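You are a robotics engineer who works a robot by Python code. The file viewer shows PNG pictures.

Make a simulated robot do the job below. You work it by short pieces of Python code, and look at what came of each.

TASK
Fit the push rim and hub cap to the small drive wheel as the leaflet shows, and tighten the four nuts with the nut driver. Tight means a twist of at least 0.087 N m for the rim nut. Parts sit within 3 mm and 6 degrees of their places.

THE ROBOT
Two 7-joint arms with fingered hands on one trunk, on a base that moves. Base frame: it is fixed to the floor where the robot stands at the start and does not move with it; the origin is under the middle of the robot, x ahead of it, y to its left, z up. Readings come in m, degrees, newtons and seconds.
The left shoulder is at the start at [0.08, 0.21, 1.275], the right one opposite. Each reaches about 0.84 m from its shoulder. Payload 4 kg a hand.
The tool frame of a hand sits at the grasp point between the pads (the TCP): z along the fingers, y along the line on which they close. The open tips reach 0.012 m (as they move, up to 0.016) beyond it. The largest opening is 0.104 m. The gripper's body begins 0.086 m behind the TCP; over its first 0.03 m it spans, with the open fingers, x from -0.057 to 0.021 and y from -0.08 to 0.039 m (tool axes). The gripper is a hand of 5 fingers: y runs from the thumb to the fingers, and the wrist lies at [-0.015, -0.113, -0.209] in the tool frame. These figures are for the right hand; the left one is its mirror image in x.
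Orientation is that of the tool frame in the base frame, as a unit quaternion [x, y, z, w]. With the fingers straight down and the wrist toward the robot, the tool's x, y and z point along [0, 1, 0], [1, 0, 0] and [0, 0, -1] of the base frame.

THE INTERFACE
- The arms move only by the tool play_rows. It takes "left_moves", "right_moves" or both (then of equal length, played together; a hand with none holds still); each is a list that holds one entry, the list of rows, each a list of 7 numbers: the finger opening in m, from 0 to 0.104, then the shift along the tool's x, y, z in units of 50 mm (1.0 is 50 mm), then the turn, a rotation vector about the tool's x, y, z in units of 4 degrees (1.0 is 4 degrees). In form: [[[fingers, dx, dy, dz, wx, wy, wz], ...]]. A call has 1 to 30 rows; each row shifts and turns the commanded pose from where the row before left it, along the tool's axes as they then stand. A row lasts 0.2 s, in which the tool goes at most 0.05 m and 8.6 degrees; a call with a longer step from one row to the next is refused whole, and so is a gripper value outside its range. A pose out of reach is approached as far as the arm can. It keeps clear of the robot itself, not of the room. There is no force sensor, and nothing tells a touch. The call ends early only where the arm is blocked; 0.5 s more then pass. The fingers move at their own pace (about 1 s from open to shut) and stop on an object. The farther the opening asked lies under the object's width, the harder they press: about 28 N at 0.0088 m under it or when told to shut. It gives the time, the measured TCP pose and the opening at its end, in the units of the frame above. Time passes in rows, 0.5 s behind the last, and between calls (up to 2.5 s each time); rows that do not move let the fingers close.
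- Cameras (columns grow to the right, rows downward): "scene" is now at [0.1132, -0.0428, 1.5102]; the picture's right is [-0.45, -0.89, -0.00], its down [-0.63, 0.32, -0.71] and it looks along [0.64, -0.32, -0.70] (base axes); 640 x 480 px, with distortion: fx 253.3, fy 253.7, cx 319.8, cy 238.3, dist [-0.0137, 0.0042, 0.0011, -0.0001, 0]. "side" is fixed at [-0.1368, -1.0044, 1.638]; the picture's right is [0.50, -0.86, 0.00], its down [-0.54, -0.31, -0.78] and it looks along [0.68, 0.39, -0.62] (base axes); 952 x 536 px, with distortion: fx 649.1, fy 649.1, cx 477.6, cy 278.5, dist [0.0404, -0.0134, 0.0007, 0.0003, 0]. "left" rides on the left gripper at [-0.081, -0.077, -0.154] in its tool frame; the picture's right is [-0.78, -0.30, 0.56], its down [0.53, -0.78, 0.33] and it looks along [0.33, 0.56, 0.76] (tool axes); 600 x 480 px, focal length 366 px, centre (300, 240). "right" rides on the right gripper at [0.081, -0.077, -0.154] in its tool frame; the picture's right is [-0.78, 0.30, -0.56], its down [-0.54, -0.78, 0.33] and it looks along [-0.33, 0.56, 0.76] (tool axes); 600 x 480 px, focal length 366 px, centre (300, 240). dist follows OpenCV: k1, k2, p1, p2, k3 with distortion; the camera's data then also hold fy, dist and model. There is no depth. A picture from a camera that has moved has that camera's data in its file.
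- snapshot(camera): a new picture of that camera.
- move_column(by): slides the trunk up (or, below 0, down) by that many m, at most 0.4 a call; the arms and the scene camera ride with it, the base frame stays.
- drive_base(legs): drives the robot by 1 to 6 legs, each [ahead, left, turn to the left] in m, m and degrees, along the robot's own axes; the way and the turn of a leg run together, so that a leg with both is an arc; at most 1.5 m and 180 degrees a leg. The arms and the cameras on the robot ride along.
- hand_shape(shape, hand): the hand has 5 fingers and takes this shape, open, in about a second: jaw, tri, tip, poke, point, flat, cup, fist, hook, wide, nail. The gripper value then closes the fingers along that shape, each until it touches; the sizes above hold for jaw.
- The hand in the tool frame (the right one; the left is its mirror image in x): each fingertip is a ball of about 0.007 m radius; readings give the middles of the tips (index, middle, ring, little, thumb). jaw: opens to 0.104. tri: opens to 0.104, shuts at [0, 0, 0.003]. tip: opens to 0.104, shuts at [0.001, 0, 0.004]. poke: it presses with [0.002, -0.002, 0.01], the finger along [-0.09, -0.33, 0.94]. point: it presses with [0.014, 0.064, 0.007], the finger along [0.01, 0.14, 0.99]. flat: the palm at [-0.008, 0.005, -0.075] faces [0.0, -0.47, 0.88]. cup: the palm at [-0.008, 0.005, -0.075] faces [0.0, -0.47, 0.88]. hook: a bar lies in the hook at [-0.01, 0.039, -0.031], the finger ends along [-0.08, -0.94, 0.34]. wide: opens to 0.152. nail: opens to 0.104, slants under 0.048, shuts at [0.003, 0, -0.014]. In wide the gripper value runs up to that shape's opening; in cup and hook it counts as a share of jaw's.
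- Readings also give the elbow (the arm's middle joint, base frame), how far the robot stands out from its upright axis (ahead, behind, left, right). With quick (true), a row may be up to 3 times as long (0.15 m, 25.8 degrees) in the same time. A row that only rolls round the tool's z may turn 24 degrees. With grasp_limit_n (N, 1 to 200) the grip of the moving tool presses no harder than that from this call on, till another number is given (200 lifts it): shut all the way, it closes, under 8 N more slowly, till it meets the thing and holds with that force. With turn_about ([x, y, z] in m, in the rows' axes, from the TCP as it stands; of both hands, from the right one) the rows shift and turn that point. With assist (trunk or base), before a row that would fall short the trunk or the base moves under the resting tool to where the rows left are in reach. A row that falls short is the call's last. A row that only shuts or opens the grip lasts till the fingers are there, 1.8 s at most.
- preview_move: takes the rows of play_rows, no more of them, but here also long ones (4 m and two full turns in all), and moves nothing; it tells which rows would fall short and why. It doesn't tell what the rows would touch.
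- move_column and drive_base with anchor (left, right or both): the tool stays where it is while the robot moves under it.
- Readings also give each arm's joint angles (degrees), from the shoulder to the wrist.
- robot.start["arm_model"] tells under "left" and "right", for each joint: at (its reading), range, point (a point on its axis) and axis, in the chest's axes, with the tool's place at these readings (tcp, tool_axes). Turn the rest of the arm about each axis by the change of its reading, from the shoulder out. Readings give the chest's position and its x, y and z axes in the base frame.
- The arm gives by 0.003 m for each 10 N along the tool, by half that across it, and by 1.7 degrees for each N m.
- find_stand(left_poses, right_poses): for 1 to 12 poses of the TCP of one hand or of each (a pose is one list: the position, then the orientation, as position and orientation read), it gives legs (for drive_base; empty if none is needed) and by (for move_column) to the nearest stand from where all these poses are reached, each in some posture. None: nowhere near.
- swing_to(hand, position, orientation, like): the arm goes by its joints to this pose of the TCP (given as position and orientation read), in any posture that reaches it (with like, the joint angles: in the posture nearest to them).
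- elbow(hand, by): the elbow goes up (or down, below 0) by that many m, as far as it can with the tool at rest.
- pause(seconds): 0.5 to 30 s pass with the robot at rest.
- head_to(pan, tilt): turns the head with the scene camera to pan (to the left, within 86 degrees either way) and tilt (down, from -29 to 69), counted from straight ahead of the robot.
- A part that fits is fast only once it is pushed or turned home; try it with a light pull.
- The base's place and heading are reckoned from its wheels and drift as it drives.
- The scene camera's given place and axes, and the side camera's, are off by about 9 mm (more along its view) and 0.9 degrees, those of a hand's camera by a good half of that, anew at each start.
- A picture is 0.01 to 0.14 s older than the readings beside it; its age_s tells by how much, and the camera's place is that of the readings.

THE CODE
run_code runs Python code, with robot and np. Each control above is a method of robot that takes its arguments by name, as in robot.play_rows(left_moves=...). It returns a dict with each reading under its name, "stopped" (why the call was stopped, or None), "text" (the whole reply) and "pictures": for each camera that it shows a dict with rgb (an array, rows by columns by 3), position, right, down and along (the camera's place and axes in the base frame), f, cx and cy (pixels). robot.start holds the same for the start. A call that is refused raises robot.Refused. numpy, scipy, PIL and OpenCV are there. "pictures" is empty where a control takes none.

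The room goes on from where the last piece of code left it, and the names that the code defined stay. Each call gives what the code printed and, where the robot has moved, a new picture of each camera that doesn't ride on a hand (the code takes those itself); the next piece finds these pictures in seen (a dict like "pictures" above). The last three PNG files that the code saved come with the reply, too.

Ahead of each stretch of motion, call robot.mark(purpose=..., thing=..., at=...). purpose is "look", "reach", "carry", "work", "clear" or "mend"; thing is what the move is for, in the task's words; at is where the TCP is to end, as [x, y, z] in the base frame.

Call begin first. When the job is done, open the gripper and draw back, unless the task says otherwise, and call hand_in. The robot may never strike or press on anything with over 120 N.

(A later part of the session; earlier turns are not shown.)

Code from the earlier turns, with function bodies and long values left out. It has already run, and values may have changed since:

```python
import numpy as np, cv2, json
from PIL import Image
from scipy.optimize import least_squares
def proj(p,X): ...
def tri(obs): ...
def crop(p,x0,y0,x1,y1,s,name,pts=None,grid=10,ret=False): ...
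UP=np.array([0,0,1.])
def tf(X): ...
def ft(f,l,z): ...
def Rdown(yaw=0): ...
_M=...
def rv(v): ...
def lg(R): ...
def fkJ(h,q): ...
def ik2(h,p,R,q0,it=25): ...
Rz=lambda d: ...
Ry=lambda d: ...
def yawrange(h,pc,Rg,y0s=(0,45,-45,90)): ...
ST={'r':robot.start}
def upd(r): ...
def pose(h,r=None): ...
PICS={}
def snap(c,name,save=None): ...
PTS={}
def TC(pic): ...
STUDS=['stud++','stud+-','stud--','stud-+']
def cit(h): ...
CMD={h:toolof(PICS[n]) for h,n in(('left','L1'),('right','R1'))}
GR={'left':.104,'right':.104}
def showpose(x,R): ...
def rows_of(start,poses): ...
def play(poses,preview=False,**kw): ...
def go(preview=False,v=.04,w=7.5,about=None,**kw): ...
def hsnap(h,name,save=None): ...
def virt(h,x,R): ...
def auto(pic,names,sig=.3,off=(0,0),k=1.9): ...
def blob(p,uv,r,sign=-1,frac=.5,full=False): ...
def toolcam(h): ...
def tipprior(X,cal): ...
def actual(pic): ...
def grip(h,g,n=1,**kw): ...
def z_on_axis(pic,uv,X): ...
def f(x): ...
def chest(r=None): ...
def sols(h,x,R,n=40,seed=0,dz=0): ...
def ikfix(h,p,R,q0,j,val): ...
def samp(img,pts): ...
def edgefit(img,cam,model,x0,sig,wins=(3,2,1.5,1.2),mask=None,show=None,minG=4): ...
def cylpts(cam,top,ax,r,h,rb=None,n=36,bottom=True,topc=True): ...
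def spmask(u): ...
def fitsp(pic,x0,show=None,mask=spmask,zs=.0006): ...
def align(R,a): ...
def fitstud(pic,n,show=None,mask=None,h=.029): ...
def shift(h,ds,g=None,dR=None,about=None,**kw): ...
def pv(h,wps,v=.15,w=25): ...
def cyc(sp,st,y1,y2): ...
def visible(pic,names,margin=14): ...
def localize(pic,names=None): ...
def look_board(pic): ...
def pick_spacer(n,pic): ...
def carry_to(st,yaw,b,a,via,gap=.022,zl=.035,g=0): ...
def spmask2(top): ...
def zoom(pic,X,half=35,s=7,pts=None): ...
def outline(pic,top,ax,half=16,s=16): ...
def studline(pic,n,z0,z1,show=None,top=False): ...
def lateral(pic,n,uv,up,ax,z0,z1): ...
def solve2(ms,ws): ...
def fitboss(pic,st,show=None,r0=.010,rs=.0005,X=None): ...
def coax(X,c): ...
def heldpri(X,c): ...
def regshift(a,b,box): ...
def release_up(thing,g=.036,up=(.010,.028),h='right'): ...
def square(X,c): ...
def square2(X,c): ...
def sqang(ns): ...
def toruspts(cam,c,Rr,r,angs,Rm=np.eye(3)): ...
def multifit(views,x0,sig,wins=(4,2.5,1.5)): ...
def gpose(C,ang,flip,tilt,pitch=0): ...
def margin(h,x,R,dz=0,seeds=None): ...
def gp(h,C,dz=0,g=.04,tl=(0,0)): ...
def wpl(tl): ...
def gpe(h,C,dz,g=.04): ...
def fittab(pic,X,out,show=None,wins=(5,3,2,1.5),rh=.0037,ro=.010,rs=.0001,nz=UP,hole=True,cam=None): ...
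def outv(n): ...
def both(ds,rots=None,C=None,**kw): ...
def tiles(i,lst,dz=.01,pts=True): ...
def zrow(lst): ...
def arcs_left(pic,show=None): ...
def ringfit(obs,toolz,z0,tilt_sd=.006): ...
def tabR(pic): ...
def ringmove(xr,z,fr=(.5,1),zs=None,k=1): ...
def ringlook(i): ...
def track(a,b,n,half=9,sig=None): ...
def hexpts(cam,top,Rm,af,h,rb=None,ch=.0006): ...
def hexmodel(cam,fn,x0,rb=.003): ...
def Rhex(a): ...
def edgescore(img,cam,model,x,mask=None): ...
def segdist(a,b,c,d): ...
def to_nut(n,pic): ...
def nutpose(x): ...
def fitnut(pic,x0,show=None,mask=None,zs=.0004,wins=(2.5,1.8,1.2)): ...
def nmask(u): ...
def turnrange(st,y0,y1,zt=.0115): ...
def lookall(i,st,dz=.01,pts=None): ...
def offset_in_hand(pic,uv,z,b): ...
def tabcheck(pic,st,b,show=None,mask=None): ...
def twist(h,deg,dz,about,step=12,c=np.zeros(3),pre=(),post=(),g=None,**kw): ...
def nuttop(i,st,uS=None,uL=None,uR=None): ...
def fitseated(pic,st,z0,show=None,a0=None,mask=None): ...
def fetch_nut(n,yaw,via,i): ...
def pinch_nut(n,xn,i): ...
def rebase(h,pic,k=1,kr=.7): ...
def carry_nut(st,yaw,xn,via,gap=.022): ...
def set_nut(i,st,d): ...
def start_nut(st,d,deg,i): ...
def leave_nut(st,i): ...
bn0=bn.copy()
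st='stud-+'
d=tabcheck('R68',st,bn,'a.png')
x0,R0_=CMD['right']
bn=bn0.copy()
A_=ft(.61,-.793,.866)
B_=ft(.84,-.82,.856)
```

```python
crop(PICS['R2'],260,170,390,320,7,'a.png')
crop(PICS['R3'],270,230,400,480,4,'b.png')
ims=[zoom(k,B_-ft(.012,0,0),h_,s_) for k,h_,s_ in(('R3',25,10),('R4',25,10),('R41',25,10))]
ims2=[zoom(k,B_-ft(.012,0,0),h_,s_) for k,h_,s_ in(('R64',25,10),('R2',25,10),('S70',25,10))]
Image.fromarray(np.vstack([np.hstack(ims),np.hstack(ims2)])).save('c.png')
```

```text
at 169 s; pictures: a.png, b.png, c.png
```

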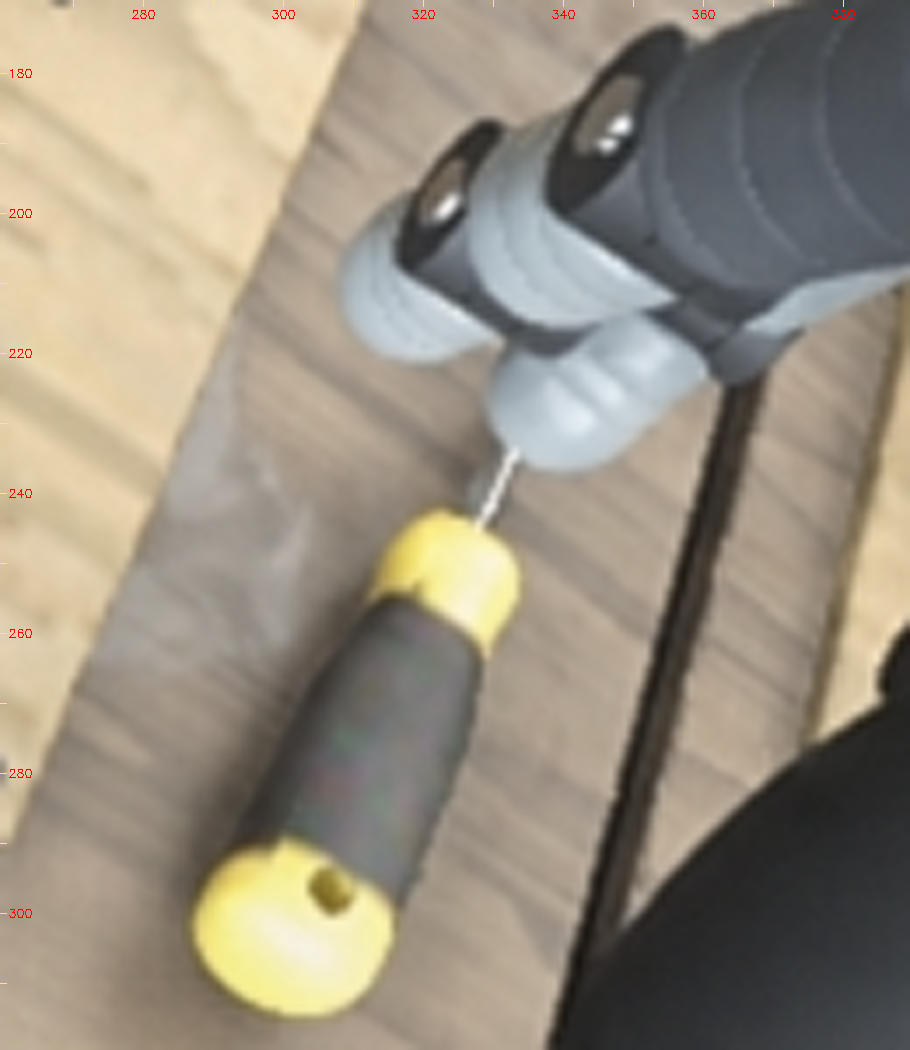

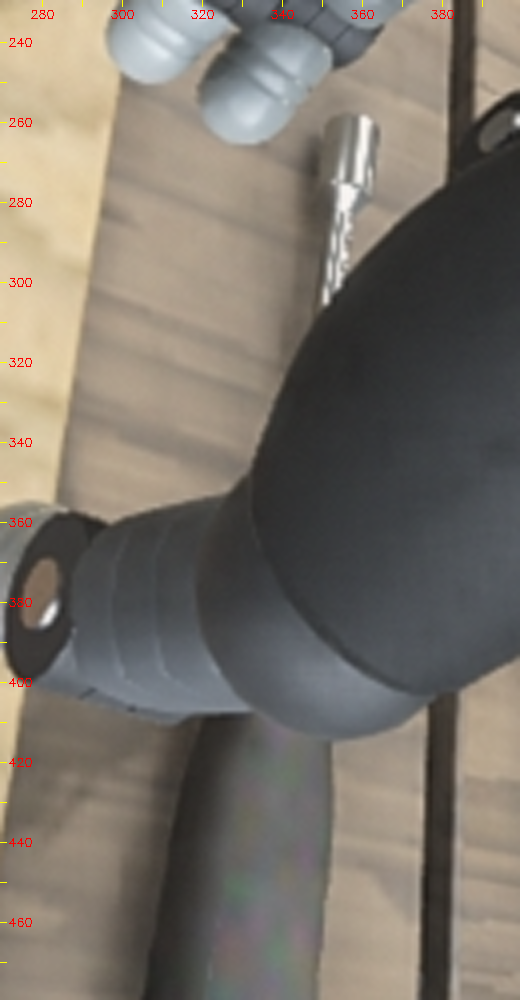

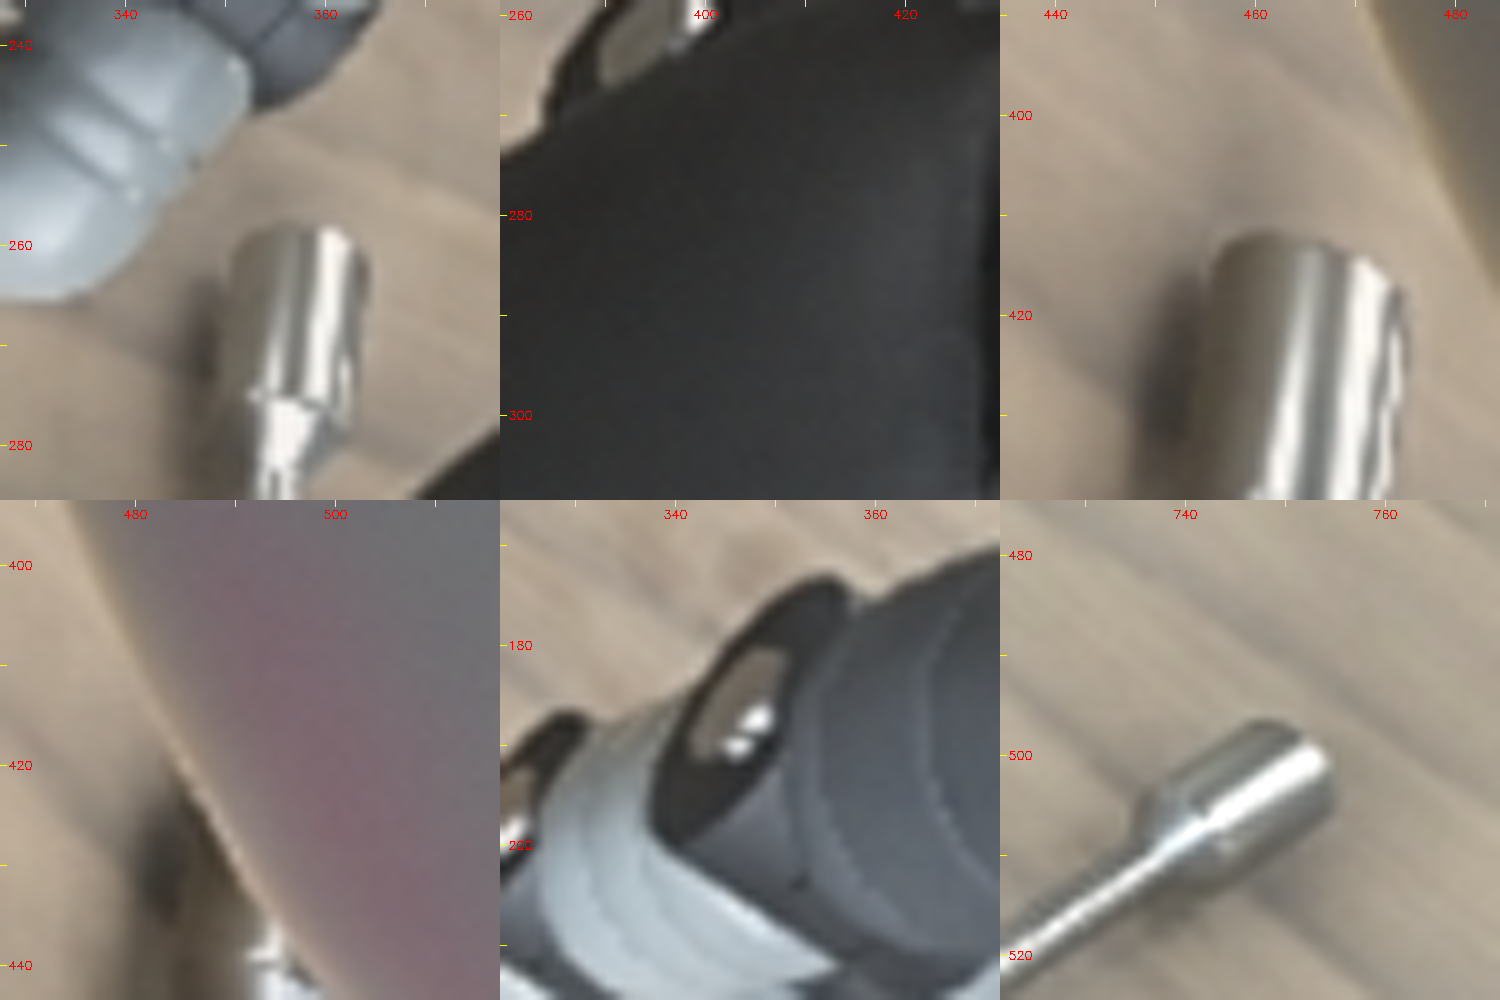

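```python
M_=ft(.70,-.803,.864)
ims=[zoom(k,M_,h_,s_) for k,h_,s_ in(('R55',80,3),('R56',80,3),('R46',120,2))]
ims2=[zoom(k,M_,h_,s_) for k,h_,s_ in(('R7',120,2),('C70',40,6),('C1',40,6))]
Image.fromarray(np.vstack([np.hstack(ims),np.hstack(ims2)])).save('c.png')
print([k for k in PICS if k[0]=='C'][:8])
```

```text
['C1', 'C0', 'C3', 'C21', 'C25', 'C27', 'C36', 'C37']
at 169 s; pictures: c.png
```

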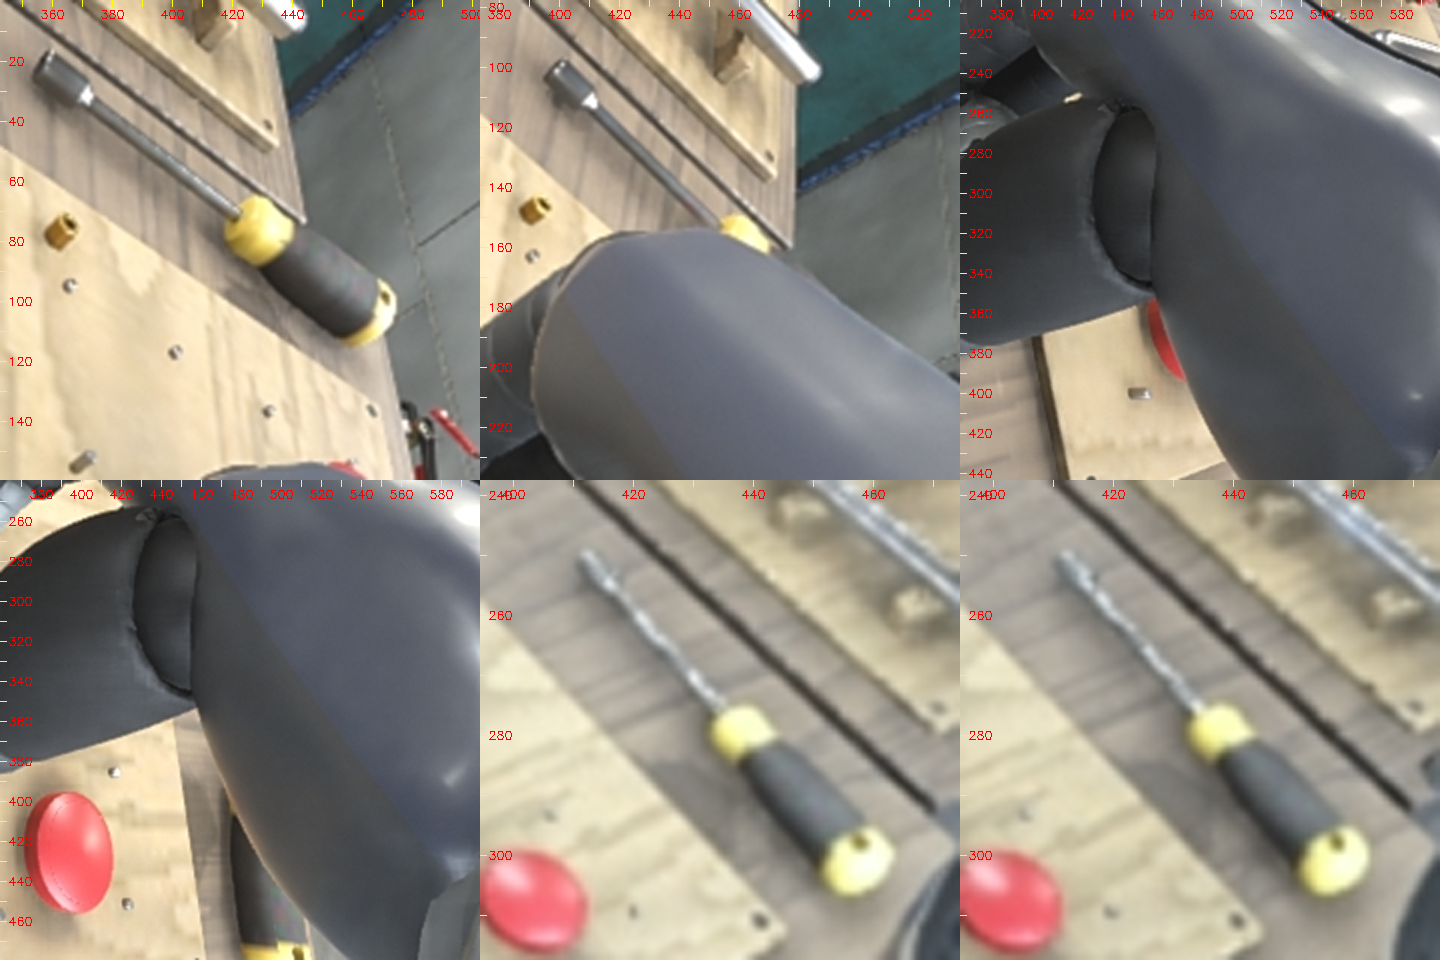

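```python
tip,e=tri([(TC('R55'),(357.5,20.5)),(TC('R3'),(357.5,261.5)),(TC('R41'),(465,417)),(TC('S70'),(751,500.5)),(TC('C70'),(412.5,250.5))]);print(tf(tip),e)
hf,e=tri([(TC('R55'),(422.5,71.5)),(TC('R2'),(325,249)),(TC('C70'),(436,276.5))]);print(tf(hf),e)
he,e=tri([(TC('R55'),(466,105)),(TC('R2'),(300.5,305)),(TC('C70'),(458,302.5))]);print(tf(he),e)
print(np.linalg.norm(he-tip),np.linalg.norm(hf-tip))
def silpts(cam,T,ax,ss,rr):
    """silhouette points of a turned shape; ax runs from the tip to the handle"""
    C=T+np.outer(ss,ax);v=cam['position']-C;va=v@ax;a=v-np.outer(va,ax);d=np.linalg.norm(a,axis=1);a/=d[:,None];b=np.cross(ax,a)
    dr=np.gradient(rr,ss);c=np.clip((rr+dr*va)/d,-.98,.98);s=np.sqrt(1-c*c)
    return [C+rr[:,None]*(c[:,None]*a+sg*s[:,None]*b) for sg in(-1,1)]
def circ(C,ax,r,th):
    a=np.cross(ax,UP if abs(ax[2])<.9 else [1,0,0]);a/=np.linalg.norm(a);b=np.cross(ax,a);return C+r*(np.outer(np.cos(th),a)+np.outer(np.sin(th),b))
ax=(he-tip)/np.linalg.norm(he-tip)
ss=np.array([0,.02,.026,.12,.122,.13,.14,.15,.17,.19,.21,.22]);rr=np.array([.0075,.0075,.0035,.0035,.011,.014,.013,.0145,.016,.016,.016,.012])
def drawdrv(k,T,ax,ss,rr,half,s,ctr):
    c=TC(k);s2=np.linspace(ss[0],ss[-1],90);P=np.vstack(silpts(c,T,ax,s2,np.interp(s2,ss,rr))+[circ(T,ax,rr[0],np.linspace(0,6.28,14)),circ(T+ax*ss[-1],ax,rr[-1],np.linspace(0,6.28,14))])
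    p=c;u=proj(p,ctr)[0];h_,w_=p['rgb'].shape[:2];x0=int(np.clip(u[0]-half,0,w_-2*half));y0=int(np.clip(u[1]-half,0,h_-2*half))
    im=crop(p,x0,y0,x0+2*half,y0+2*half,s,None,ret=True)
    for a in proj(p,P): cv2.circle(im,tuple(np.round((a-[x0-.5,y0-.5])*s).astype(int).tolist()),1,(255,0,255),-1)
    return im
Image.fromarray(np.vstack([np.hstack([drawdrv('R55',tip,ax,ss,rr,70,5,tip+ax*.12),drawdrv('R2',tip,ax,ss,rr,50,7,tip+ax*.17)]),np.hstack([drawdrv('C70',tip,ax,ss,rr,35,10,tip+ax*.12),drawdrv('S70',tip,ax,ss,rr,35,10,tip+ax*.03)])])).save('c.png')
```

```text
[ 0.827  -0.8224  0.8602] [array([-0.9, -0.6]), array([ 0.6, -0. ]), array([1.9, 0.7]), array([-1.2, -0. ]), array([-0.2,  0.3])]
[ 0.7031 -0.8081  0.8646] [array([-0.1, -1. ]), array([ 0.5, -1. ]), array([0.1, 0.8])]
[ 0.6068 -0.7958  0.8682] [array([-0. , -0.7]), array([-1.4, -0.2]), array([ 0.3, -0.1])]
0.22195918906707068 0.12473372467282762
at 169 s; pictures: c.png
```

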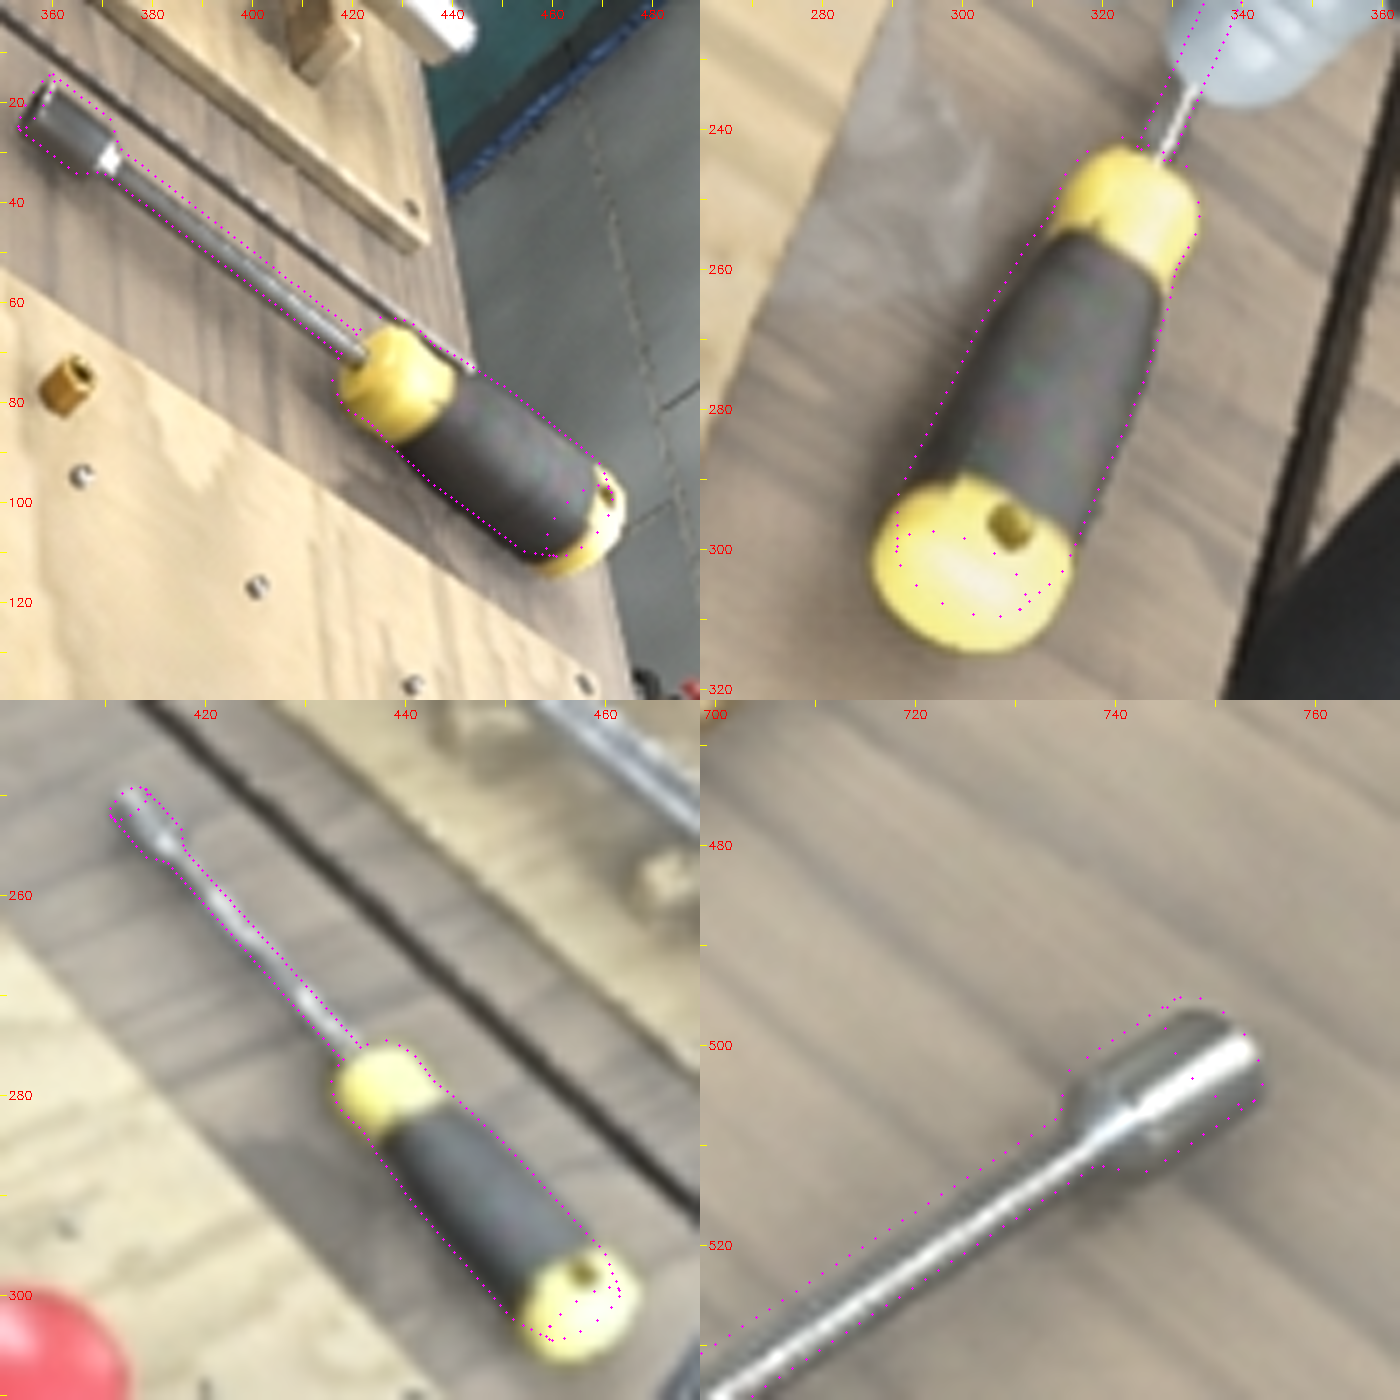

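```python
SS=np.array([0,.019,.0255,.1215,.123,.126,.131,.138,.145,.155,.17,.185,.20,.212,.22,.225,.228])
RR=np.array([.0074,.0074,.0033,.0033,.0095,.012,.0133,.0128,.013,.0146,.016,.0163,.0162,.0166,.0155,.012,.006])
views={'R55':lambda u,s:np.ones(len(u),bool),'R2':lambda u,s:s>.124,'C70':lambda u,s:np.ones(len(u),bool),'S70':lambda u,s:(s<.06)&(u[:,1]<533),'R3':lambda u,s:(s<.04)|((u[:,1]>415)&(u[:,1]<476)),'R41':lambda u,s:u[:,1]<476,'R56':lambda u,s:s<.11}
s2=np.r_[np.linspace(.002,.017,8),np.linspace(.03,.115,16),np.linspace(.127,.224,36)]
e1=np.cross(ax,UP);e1/=np.linalg.norm(e1);e2=np.cross(ax,e1)
def dm(x,cam):
    T=tip+x[:3];a=ax+x[3]*e1+x[4]*e2;a/=np.linalg.norm(a);r=RR.copy();r[:2]+=x[5];r[2:4]+=x[6];r[4:]+=x[7:7+len(RR)-4]
    sf=np.linspace(0,.228,229);rf=np.interp(sf,SS,r);out=[];tg=[]
    for P in silpts(cam,T,a,sf,rf):
        i=np.round(s2*1000).astype(int);out.append(P[i]);tg.append(P[i+1])
    v=cam['position']-T;v-=a*(v@a);v/=np.linalg.norm(v);b=np.cross(a,v);sg=1 if (cam['position']-T)@a>0 else -1
    th=np.linspace(-1.1,1.1,8);Cc=lambda th:T+r[0]*(sg*np.outer(np.cos(th),v)+np.outer(np.sin(th),b))
    return np.vstack(out+[Cc(th)]),np.vstack(tg+[Cc(th+.03)]),np.r_[s2,s2,np.zeros(8)],T,a,r
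nx=7+len(RR)-4;x=np.zeros(nx+2*len(views));sig=np.r_[[.003]*3,.02,.02,.001,.001,[.001]*(len(RR)-4),[.6]*(2*len(views))]
for w in(2.5,2,1.5,1.2):
    E=[]
    for j,(k,mk) in enumerate(views.items()):
        cam=TC(k);im=cv2.GaussianBlur(cam['rgb'].astype(np.float32),(0,0),.5);P,Tg,sv,*_=dm(x,cam);u=proj(cam,P);t=proj(cam,Tg)-u;t/=np.linalg.norm(t,axis=1,keepdims=True);n=t[:,::-1]*[1,-1];u=u+x[nx+2*j:nx+2*j+2]
        ds=np.arange(-w-.5,w+.51,.1);pr=samp(im,u[:,None]+ds[None,:,None]*n[:,None]);g=np.linalg.norm(pr[:,10:]-pr[:,:-10],axis=2)/np.sqrt(3);dd=ds[5:-5];i=(g*(1-.35*(dd/w)**2)).argmax(1);G=g[np.arange(len(g)),i]
        ok=(G>5)&(i>0)&(i<len(dd)-1)&mk(u,sv);E.append((cam,u+dd[i][:,None]*n,n,ok,np.clip(G/20,0,1)))
    def f(x):
        r=np.concatenate([(((proj(cam,dm(x,cam)[0])+x[nx+2*j:nx+2*j+2]-e)*n).sum(1)*wt/.4)[ok] for j,(cam,e,n,ok,wt) in enumerate(E)])
        return np.r_[r/(1+r**2/4)**.375,x/sig]
    x=least_squares(f,x,x_scale=sig,max_nfev=15).x
_,_,_,DT,DA,DR=dm(x,cam);print(tf(DT),tf(DA),tf(DT+DA*.228),np.round(DR*1e3,1),np.round(x[nx:],1))
Image.fromarray(np.vstack([np.hstack([drawdrv('R55',DT,DA,SS,DR,70,5,tip+ax*.12),drawdrv('R2',DT,DA,SS,DR,50,7,tip+ax*.17)]),np.hstack([drawdrv('R3',DT,DA,SS,DR,35,10,tip+ax*.02),drawdrv('R41',DT,DA,SS,DR,35,10,tip+ax*.02)])])).save('c.png')
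```

```text
[ 0.827  -0.8224  0.8594] [-0.9926  0.1162  0.0355] [ 0.6007 -0.7959  0.8675] [ 7.2  7.2  3.3  3.3  9.5 11.9 13.2 12.8 12.2 14.1 16.3 16.6 16.7 16.4 16.5 13.   6. ] [ 0.1  1.1  0.2  0.9  0.1 -0.2  0.3  0.4  0.3 -0.1 -0.7 -0.7  0.5 -0. ]
at 169 s; pictures: c.png
```

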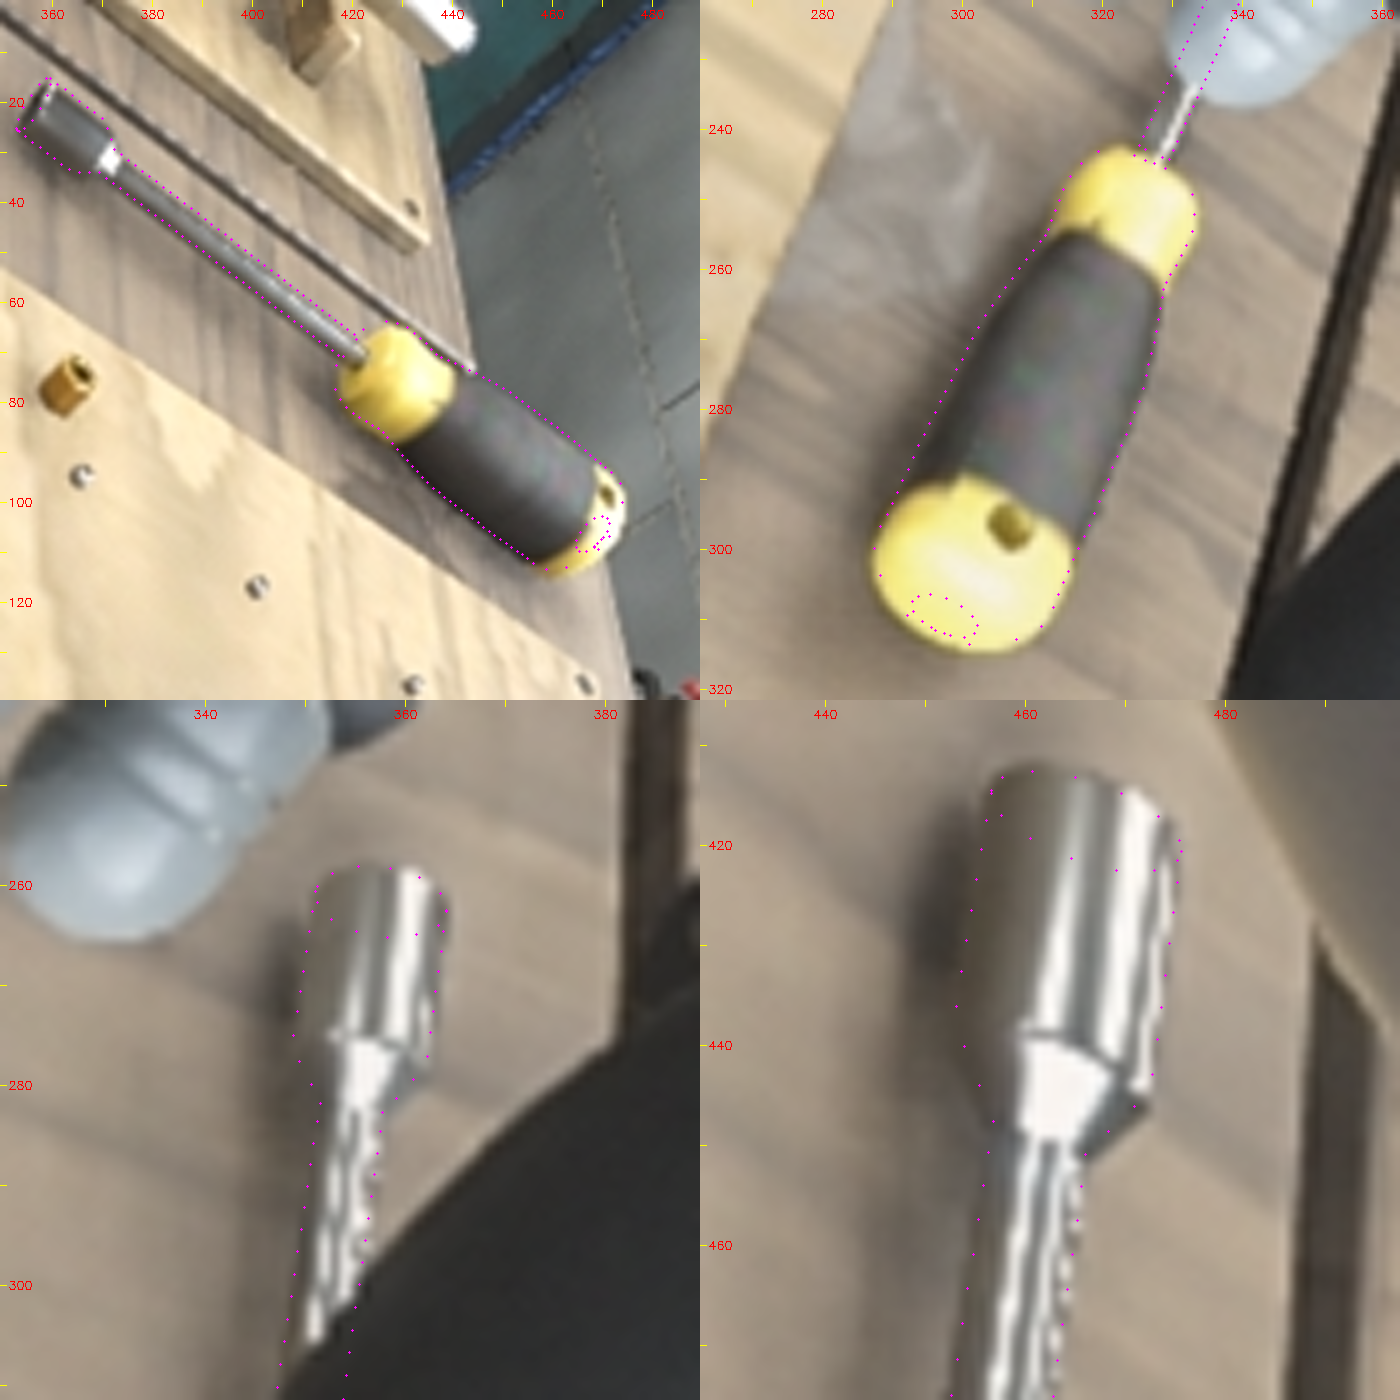

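```python
print(_M['right']['rg'].T)
q=np.array(ST['r']['right_joint angles']);x,B,J,pts=fkJ('right',q);print('j7 axis in tool',B.T@J[3:,6],'j6',B.T@J[3:,5])
def pickR(th,roll):
    a=-DA;u=UP-a*(UP@a);u/=np.linalg.norm(u);t=np.radians(th)
    z=a*np.cos(t)-u*np.sin(t);xx=a*np.sin(t)+u*np.cos(t);R=np.c_[xx,np.cross(z,xx),z]
    return rv(a*np.radians(-roll))@R
for th in(35,40):
  for roll in(0,10):
    R=pickR(th,roll);X=DT+DA*.187+[0,0,.002];print(th,roll,'y',np.round(tf(R[:,1]),2))
    for s in sols('right',X,R,20)[:4]: print('   ',np.round(s[0]),np.round(s[1],2),round(s[2]))
c,Rc=chest()
for th in(38,):
  for dz in(0,.1,.19):
    out={}
    for st in STUDS:
        Rg=Rdown(0)@Ry(-th);X=PTS[st]+[0,0,.185-dz]
        out[st]=yawrange('right',Rc.T@(X-c),Rc.T@Rg)
    print(th,dz,out, Rg.T@-UP)
```

```text
[[-107.  -66. -147.    2. -164. -115. -172.]
 [ 107.  124.  147.  147.  164.  115.  172.]]
j7 axis in tool [-0.      0.6018  0.7986] j6 [-0.6666 -0.5953  0.4486]
35 0 y [-0.12 -0.99 -0.  ]
    [ 17. -11.  49.  93.  39. -29.  30.] [ 0.36 -0.39  0.98] 54
    [ 61.  -6.  13.  93.  41. -34.  19.] [ 0.4  -0.38  0.98] 46
    [ -9. -22.  62.  93.  28. -22.  55.] [ 0.3  -0.43  1.  ] 44
    [-24. -35.  61.  93.   2. -18.  99.] [ 0.25 -0.48  1.04] 31
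35 10 y [-0.11 -0.98  0.17]
    [ 29. -12.  36.  91.  48. -18.  13.] [ 0.35 -0.38  0.99] 54
    [ 61.  -9.  11.  91.  53. -23.   2.] [ 0.39 -0.37  0.98] 46
    [ -1. -21.  53.  91.  20. -11.  54.] [ 0.3  -0.41  1.  ] 45
    [-14. -29.  56.  91. -22. -11. 107.] [ 0.27 -0.45  1.02] 37
40 0 y [-0.12 -0.99 -0.  ]
    [ 12. -10.  53.  95.  27. -33.  38.] [ 0.36 -0.4   0.98] 52
    [ 61.  -6.  11.  95.  30. -37.  27.] [ 0.4  -0.38  0.98] 46
    [-23. -31.  65.  95.   9. -26.  84.] [ 0.26 -0.47  1.02] 35
    [-17.  24. 115.  95.  30. -50.  -6.] [ 0.54 -0.37  1.01] 32
40 10 y [-0.11 -0.98  0.17]
    [ 31. -11.  33.  94.  29. -21.  29.] [ 0.36 -0.38  0.98] 53
    [ 61.  -9.   9.  94.  35. -24.  16.] [ 0.39 -0.37  0.98] 46
    [-16. -28.  57.  94. -16. -18.  97.] [ 0.27 -0.45  1.02] 38
    [-19.  30. 123.  94.  41. -46. -29.] [ 0.56 -0.36  1.02] 24
38 0 {'stud++': [-10, 150], 'stud+-': [-50, 120], 'stud--': [-110, 40], 'stud-+': [-50, 120]} [0.6157 0.     0.788 ]
38 0.1 {'stud++': [0, 150], 'stud+-': [-50, 150], 'stud--': [-300, 130], 'stud-+': [-60, 210]} [0.6157 0.     0.788 ]
38 0.19 {'stud++': [0, 140], 'stud+-': [-40, 140], 'stud--': [-280, 140], 'stud-+': [-60, 200]} [0.6157 0.     0.788 ]
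at 169 s; pictures: none, as the robot has not moved
```

```python
Lc,e=tri([(TC('S70'),(470,125)),(TC('C70'),(68,265))]);print(tf(Lc),e)
best=[]
for k,p in PICS.items():
    c=TC(k);v=Lc-c['position']
    if v@c['along']>0.1:
        u=proj(c,Lc)[0];h_,w_=p['rgb'].shape[:2]
        if 30<u[0]<w_-30 and 30<u[1]<h_-30: best.append((round(c['f']/np.linalg.norm(v)),k,np.round(u).tolist()))
print(sorted(best,reverse=True)[:14])
print(tf(TC('L70')['position']),tf(np.array(ST['r']['left_elbow'])))
k=sorted(best,reverse=True)[0][1];Image.fromarray(cv2.resize(PICS[k]['rgb'],None,fx=2,fy=2,interpolation=cv2.INTER_CUBIC)).save('a.png')
crop(PICS['S70'],385,25,555,210,6,'b.png')
```

```text
[1.1148 0.1351 0.9808] [array([ 2. , -3.8]), array([1.6, 3.5])]
[(840, 'L31', [310.0, 115.0]), (788, 'R61', [526.0, 110.0]), (774, 'R60', [507.0, 122.0]), (754, 'L68', [100.0, 442.0]), (754, 'L56', [99.0, 443.0]), (754, 'L46', [100.0, 442.0]), (754, 'L45', [100.0, 442.0]), (753, 'L70', [99.0, 442.0]), (753, 'L69', [100.0, 443.0]), (753, 'L67', [99.0, 443.0]), (753, 'L63', [99.0, 442.0]), (753, 'L62', [99.0, 442.0]), (753, 'L61', [99.0, 442.0]), (753, 'L60', [99.0, 442.0])]
[0.6571 0.1432 1.1448] [0.5312 0.0677 1.0076]
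at 169 s; pictures: a.png, b.png
```

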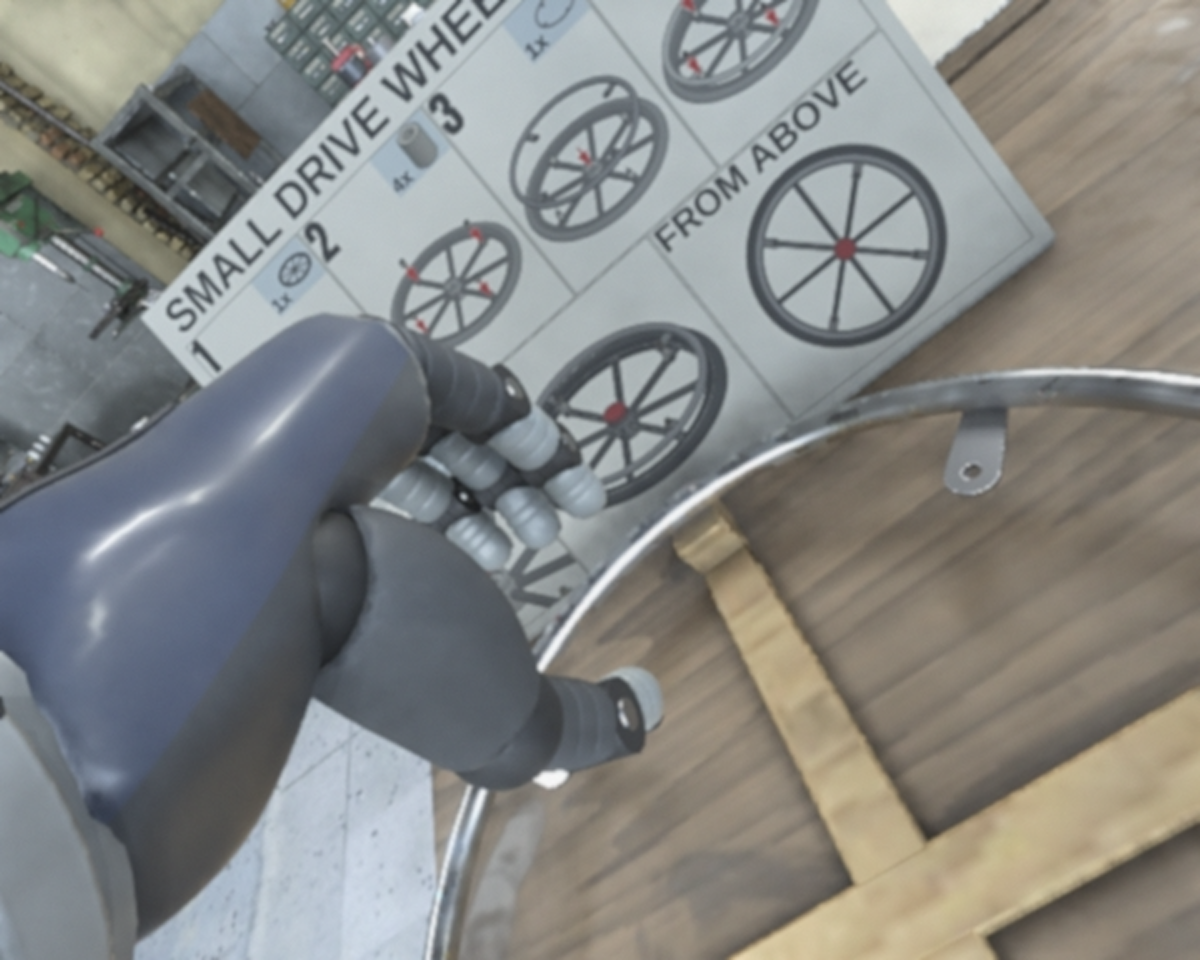

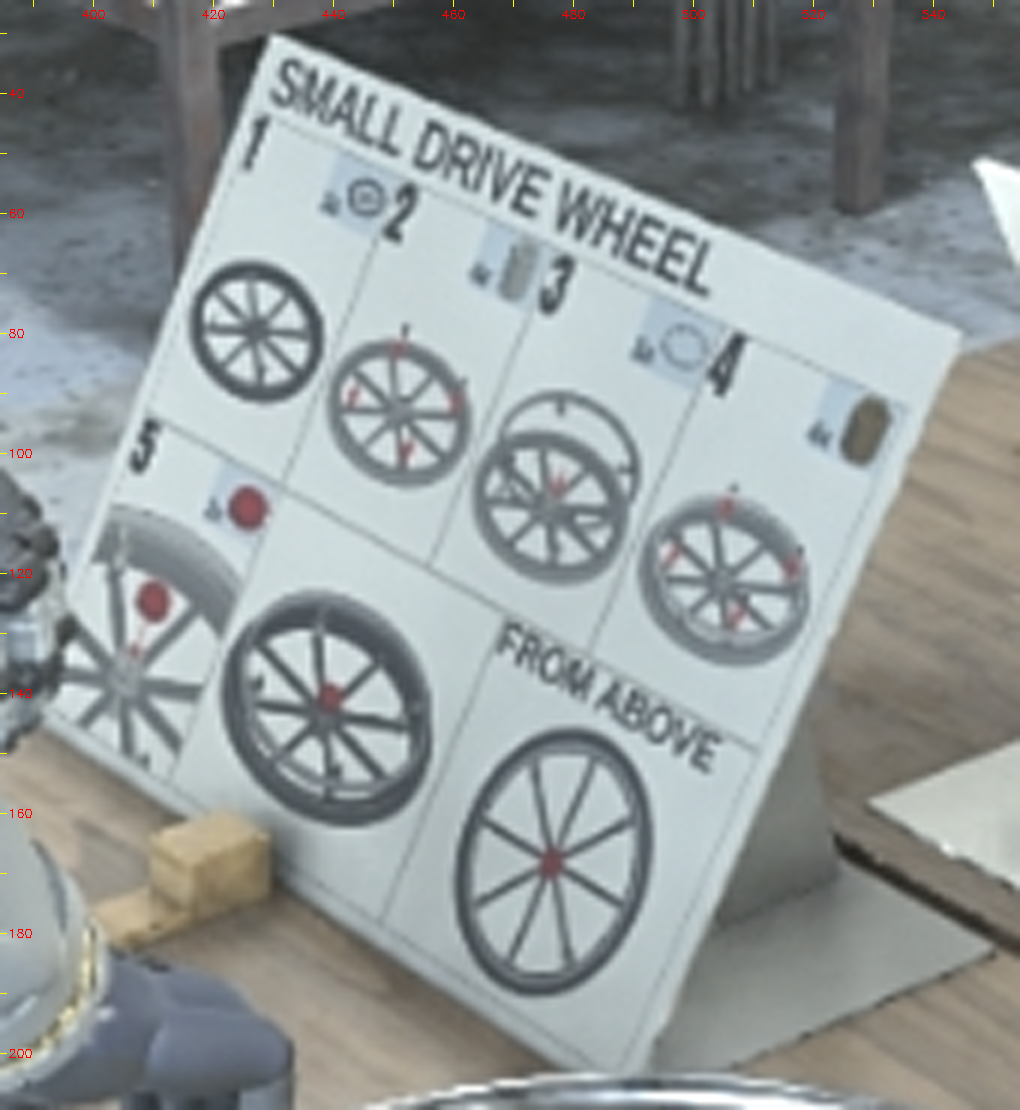

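```python
c,Rc=chest();TH=38
def bestmargin(X,R,dz,n=10):
    rg=_M['right']['rg'];rng=np.random.default_rng(1);b=(-1,None)
    for i in range(n):
        q,e=ik2('right',Rc.T@(X-c-[0,0,dz]),Rc.T@R,rng.uniform(rg[:,0],rg[:,1])*.7,30)
        if e<.001:
            el=fkJ('right',q)[3][3];m=np.min(np.minimum(q-rg[:,0],rg[:,1]-q))
            if np.hypot(el[0],el[1])>.22 and m>b[0]: b=(m,q)
    return b
ys=np.arange(-120,240,30);print('yaw    ',ys)
for dz in(.08,.13,.18):
    for st in('stud--','stud-+','stud+-','stud++'):
        print(dz,st,[int(bestmargin(PTS[st]+[0,0,.187],Rdown(y)@Ry(-TH),dz,6)[0]) for y in ys])
```

```text
yaw     [-120  -90  -60  -30    0   30   60   90  120  150  180  210]
0.08 stud-- [10, 21, 9, 12, 15, 8, 4, 15, 26, 34, 21, 10]
0.08 stud-+ [-1, -1, -1, 5, 13, 18, 28, 23, 31, 48, 35, 14]
0.08 stud+- [-1, -1, -1, 41, 27, 44, 41, 37, 44, 12, -1, -1]
0.08 stud++ [-1, -1, -1, -1, 28, 36, 46, 54, 50, 18, -1, -1]
0.13 stud-- [12, 23, 11, 14, 15, 13, 10, 19, 27, 39, 23, 12]
0.13 stud-+ [-1, -1, -1, 7, 14, 19, 29, 26, 33, 51, 39, 16]
0.13 stud+- [-1, -1, -1, 43, 28, 48, 49, 44, 47, 7, -1, -1]
0.13 stud++ [-1, -1, -1, -1, 24, 39, 52, 66, 49, 11, -1, -1]
0.18 stud-- [14, 24, 12, 14, 13, 20, 17, 14, 25, 39, 24, 14]
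0.18 stud-+ [-1, -1, -1, 9, 15, 18, 37, 32, 30, 52, 40, 18]
0.18 stud+- [-1, -1, -1, 37, 30, 51, 58, 46, 47, -1, -1, -1]
0.18 stud++ [-1, -1, -1, -1, 15, 43, 59, 60, 49, -1, -1, -1]
at 169 s; pictures: none, as the robot has not moved
```

```python
Rp=pickR(38,6);Xp=DT+DA*.187+[0,0,.002]
robot.mark(purpose='reach',thing='nut driver',at=Xp.tolist())
r=upd(robot.move_column(by=.13,anchor='left'));print(r['stopped'],r['t'],r['chest position'],tf(pose('left')[0]),tf(pose('right')[0]),r['right_joint angles'])
r=upd(robot.hand_shape(shape='tri',hand='right'));GR['right']=.104;print(r['right_fingertips'],r['right_width'],r['t'])
hsnap('right','R71');CMD['right']=actual('R71');hsnap('left','L71');CMD['left']=actual('L71')
hov=Xp+[0,0,.075]+DA*.03
wps=[(ft(.71,-.50,1.11),rv(lg(Rp@CMD['right'][1].T)*.45)@CMD['right'][1],.08),(hov,Rp,.066)]
print(pv('right',wps));print(pv('right',wps+[(Xp,Rp,.06)]))
```

```text
None 171.5 [0.2425, -0.3232, 1.4028] [0.7986 0.045  1.0489] [ 0.7192 -0.1605  1.108 ] [-101.9, 85.8, 107.0, 112.0, -51.5, -47.6, -48.7]
[[0.0081, 0.0592, 0.0034], [-0.0093, 0.0558, 0.0039], [-0.0247, -0.0071, -0.0559], [-0.0365, -0.0091, -0.0604], [0.0001, -0.059, 0.0015]] 0.1025 172.4
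R71 cam-derived tf [ 0.7198 -0.1606  1.1075] yaw/tilts [22.76 -0.12 -0.02] vs cmd [ -0.3   1.5 129.8] [ 0.02 -0.12  0.27]
L71 cam-derived tf [0.7996 0.0456 1.0483] yaw/tilts [-59.96 -27.16 -11.32] vs cmd [-0.4  0.6 -1.7] [-0.28  0.18  0.24]
every row is in reach
every row is in reach
at 172 s; pictures: scene, side
```

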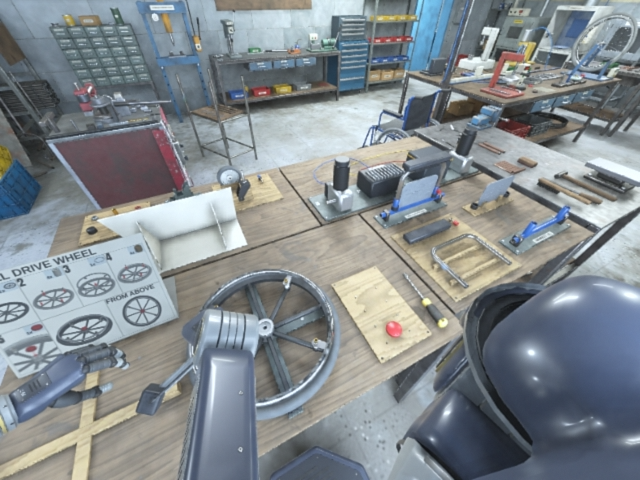

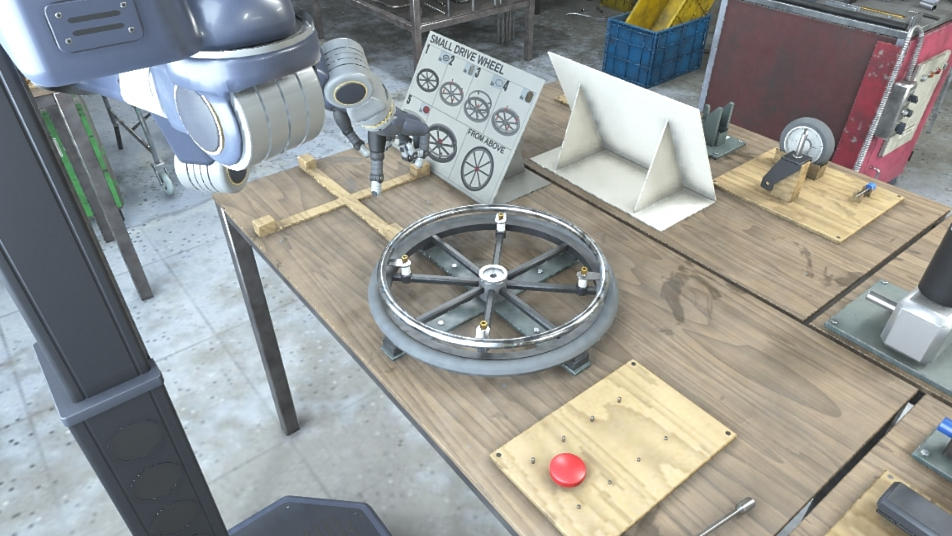

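```python
snap('side','S71');x,R=actual('R71');tips=np.array(ST['r']['right_fingertips'])
P=x+np.vstack([tips,[[0,0,0]]])@R.T
# the table's plane as it will lie in the tool frame at the pick
u_t=Rp.T@UP;h0=.0185;print('up in tool',u_t)
a=np.cross(u_t,[0,1,0]);a/=np.linalg.norm(a);b=np.cross(u_t,a)
G=np.array([-u_t*h0+a*i+b*j for i in np.arange(-.12,.121,.01) for j in(0.02,-.02)])
Image.fromarray(np.hstack([zoom('S71',x+R@[0,0,-.05],60,6,P),zoom('L71',x+R@[0,0,-.05],120,3,P)])).save('a.png')
Image.fromarray(cv2.resize(PICS['R71']['rgb'],None,fx=1.5,fy=1.5)).save('b.png')
print(R.T@(TC('S71')['position']-x),R.T@(TC('L71')['position']-x))
```

```text
up in tool [ 0.7613  0.1045 -0.6399]
[-0.5744 -0.7726 -0.5311] [ 0.3047  0.0599 -0.0357]
at 172 s; pictures: a.png, b.png
```

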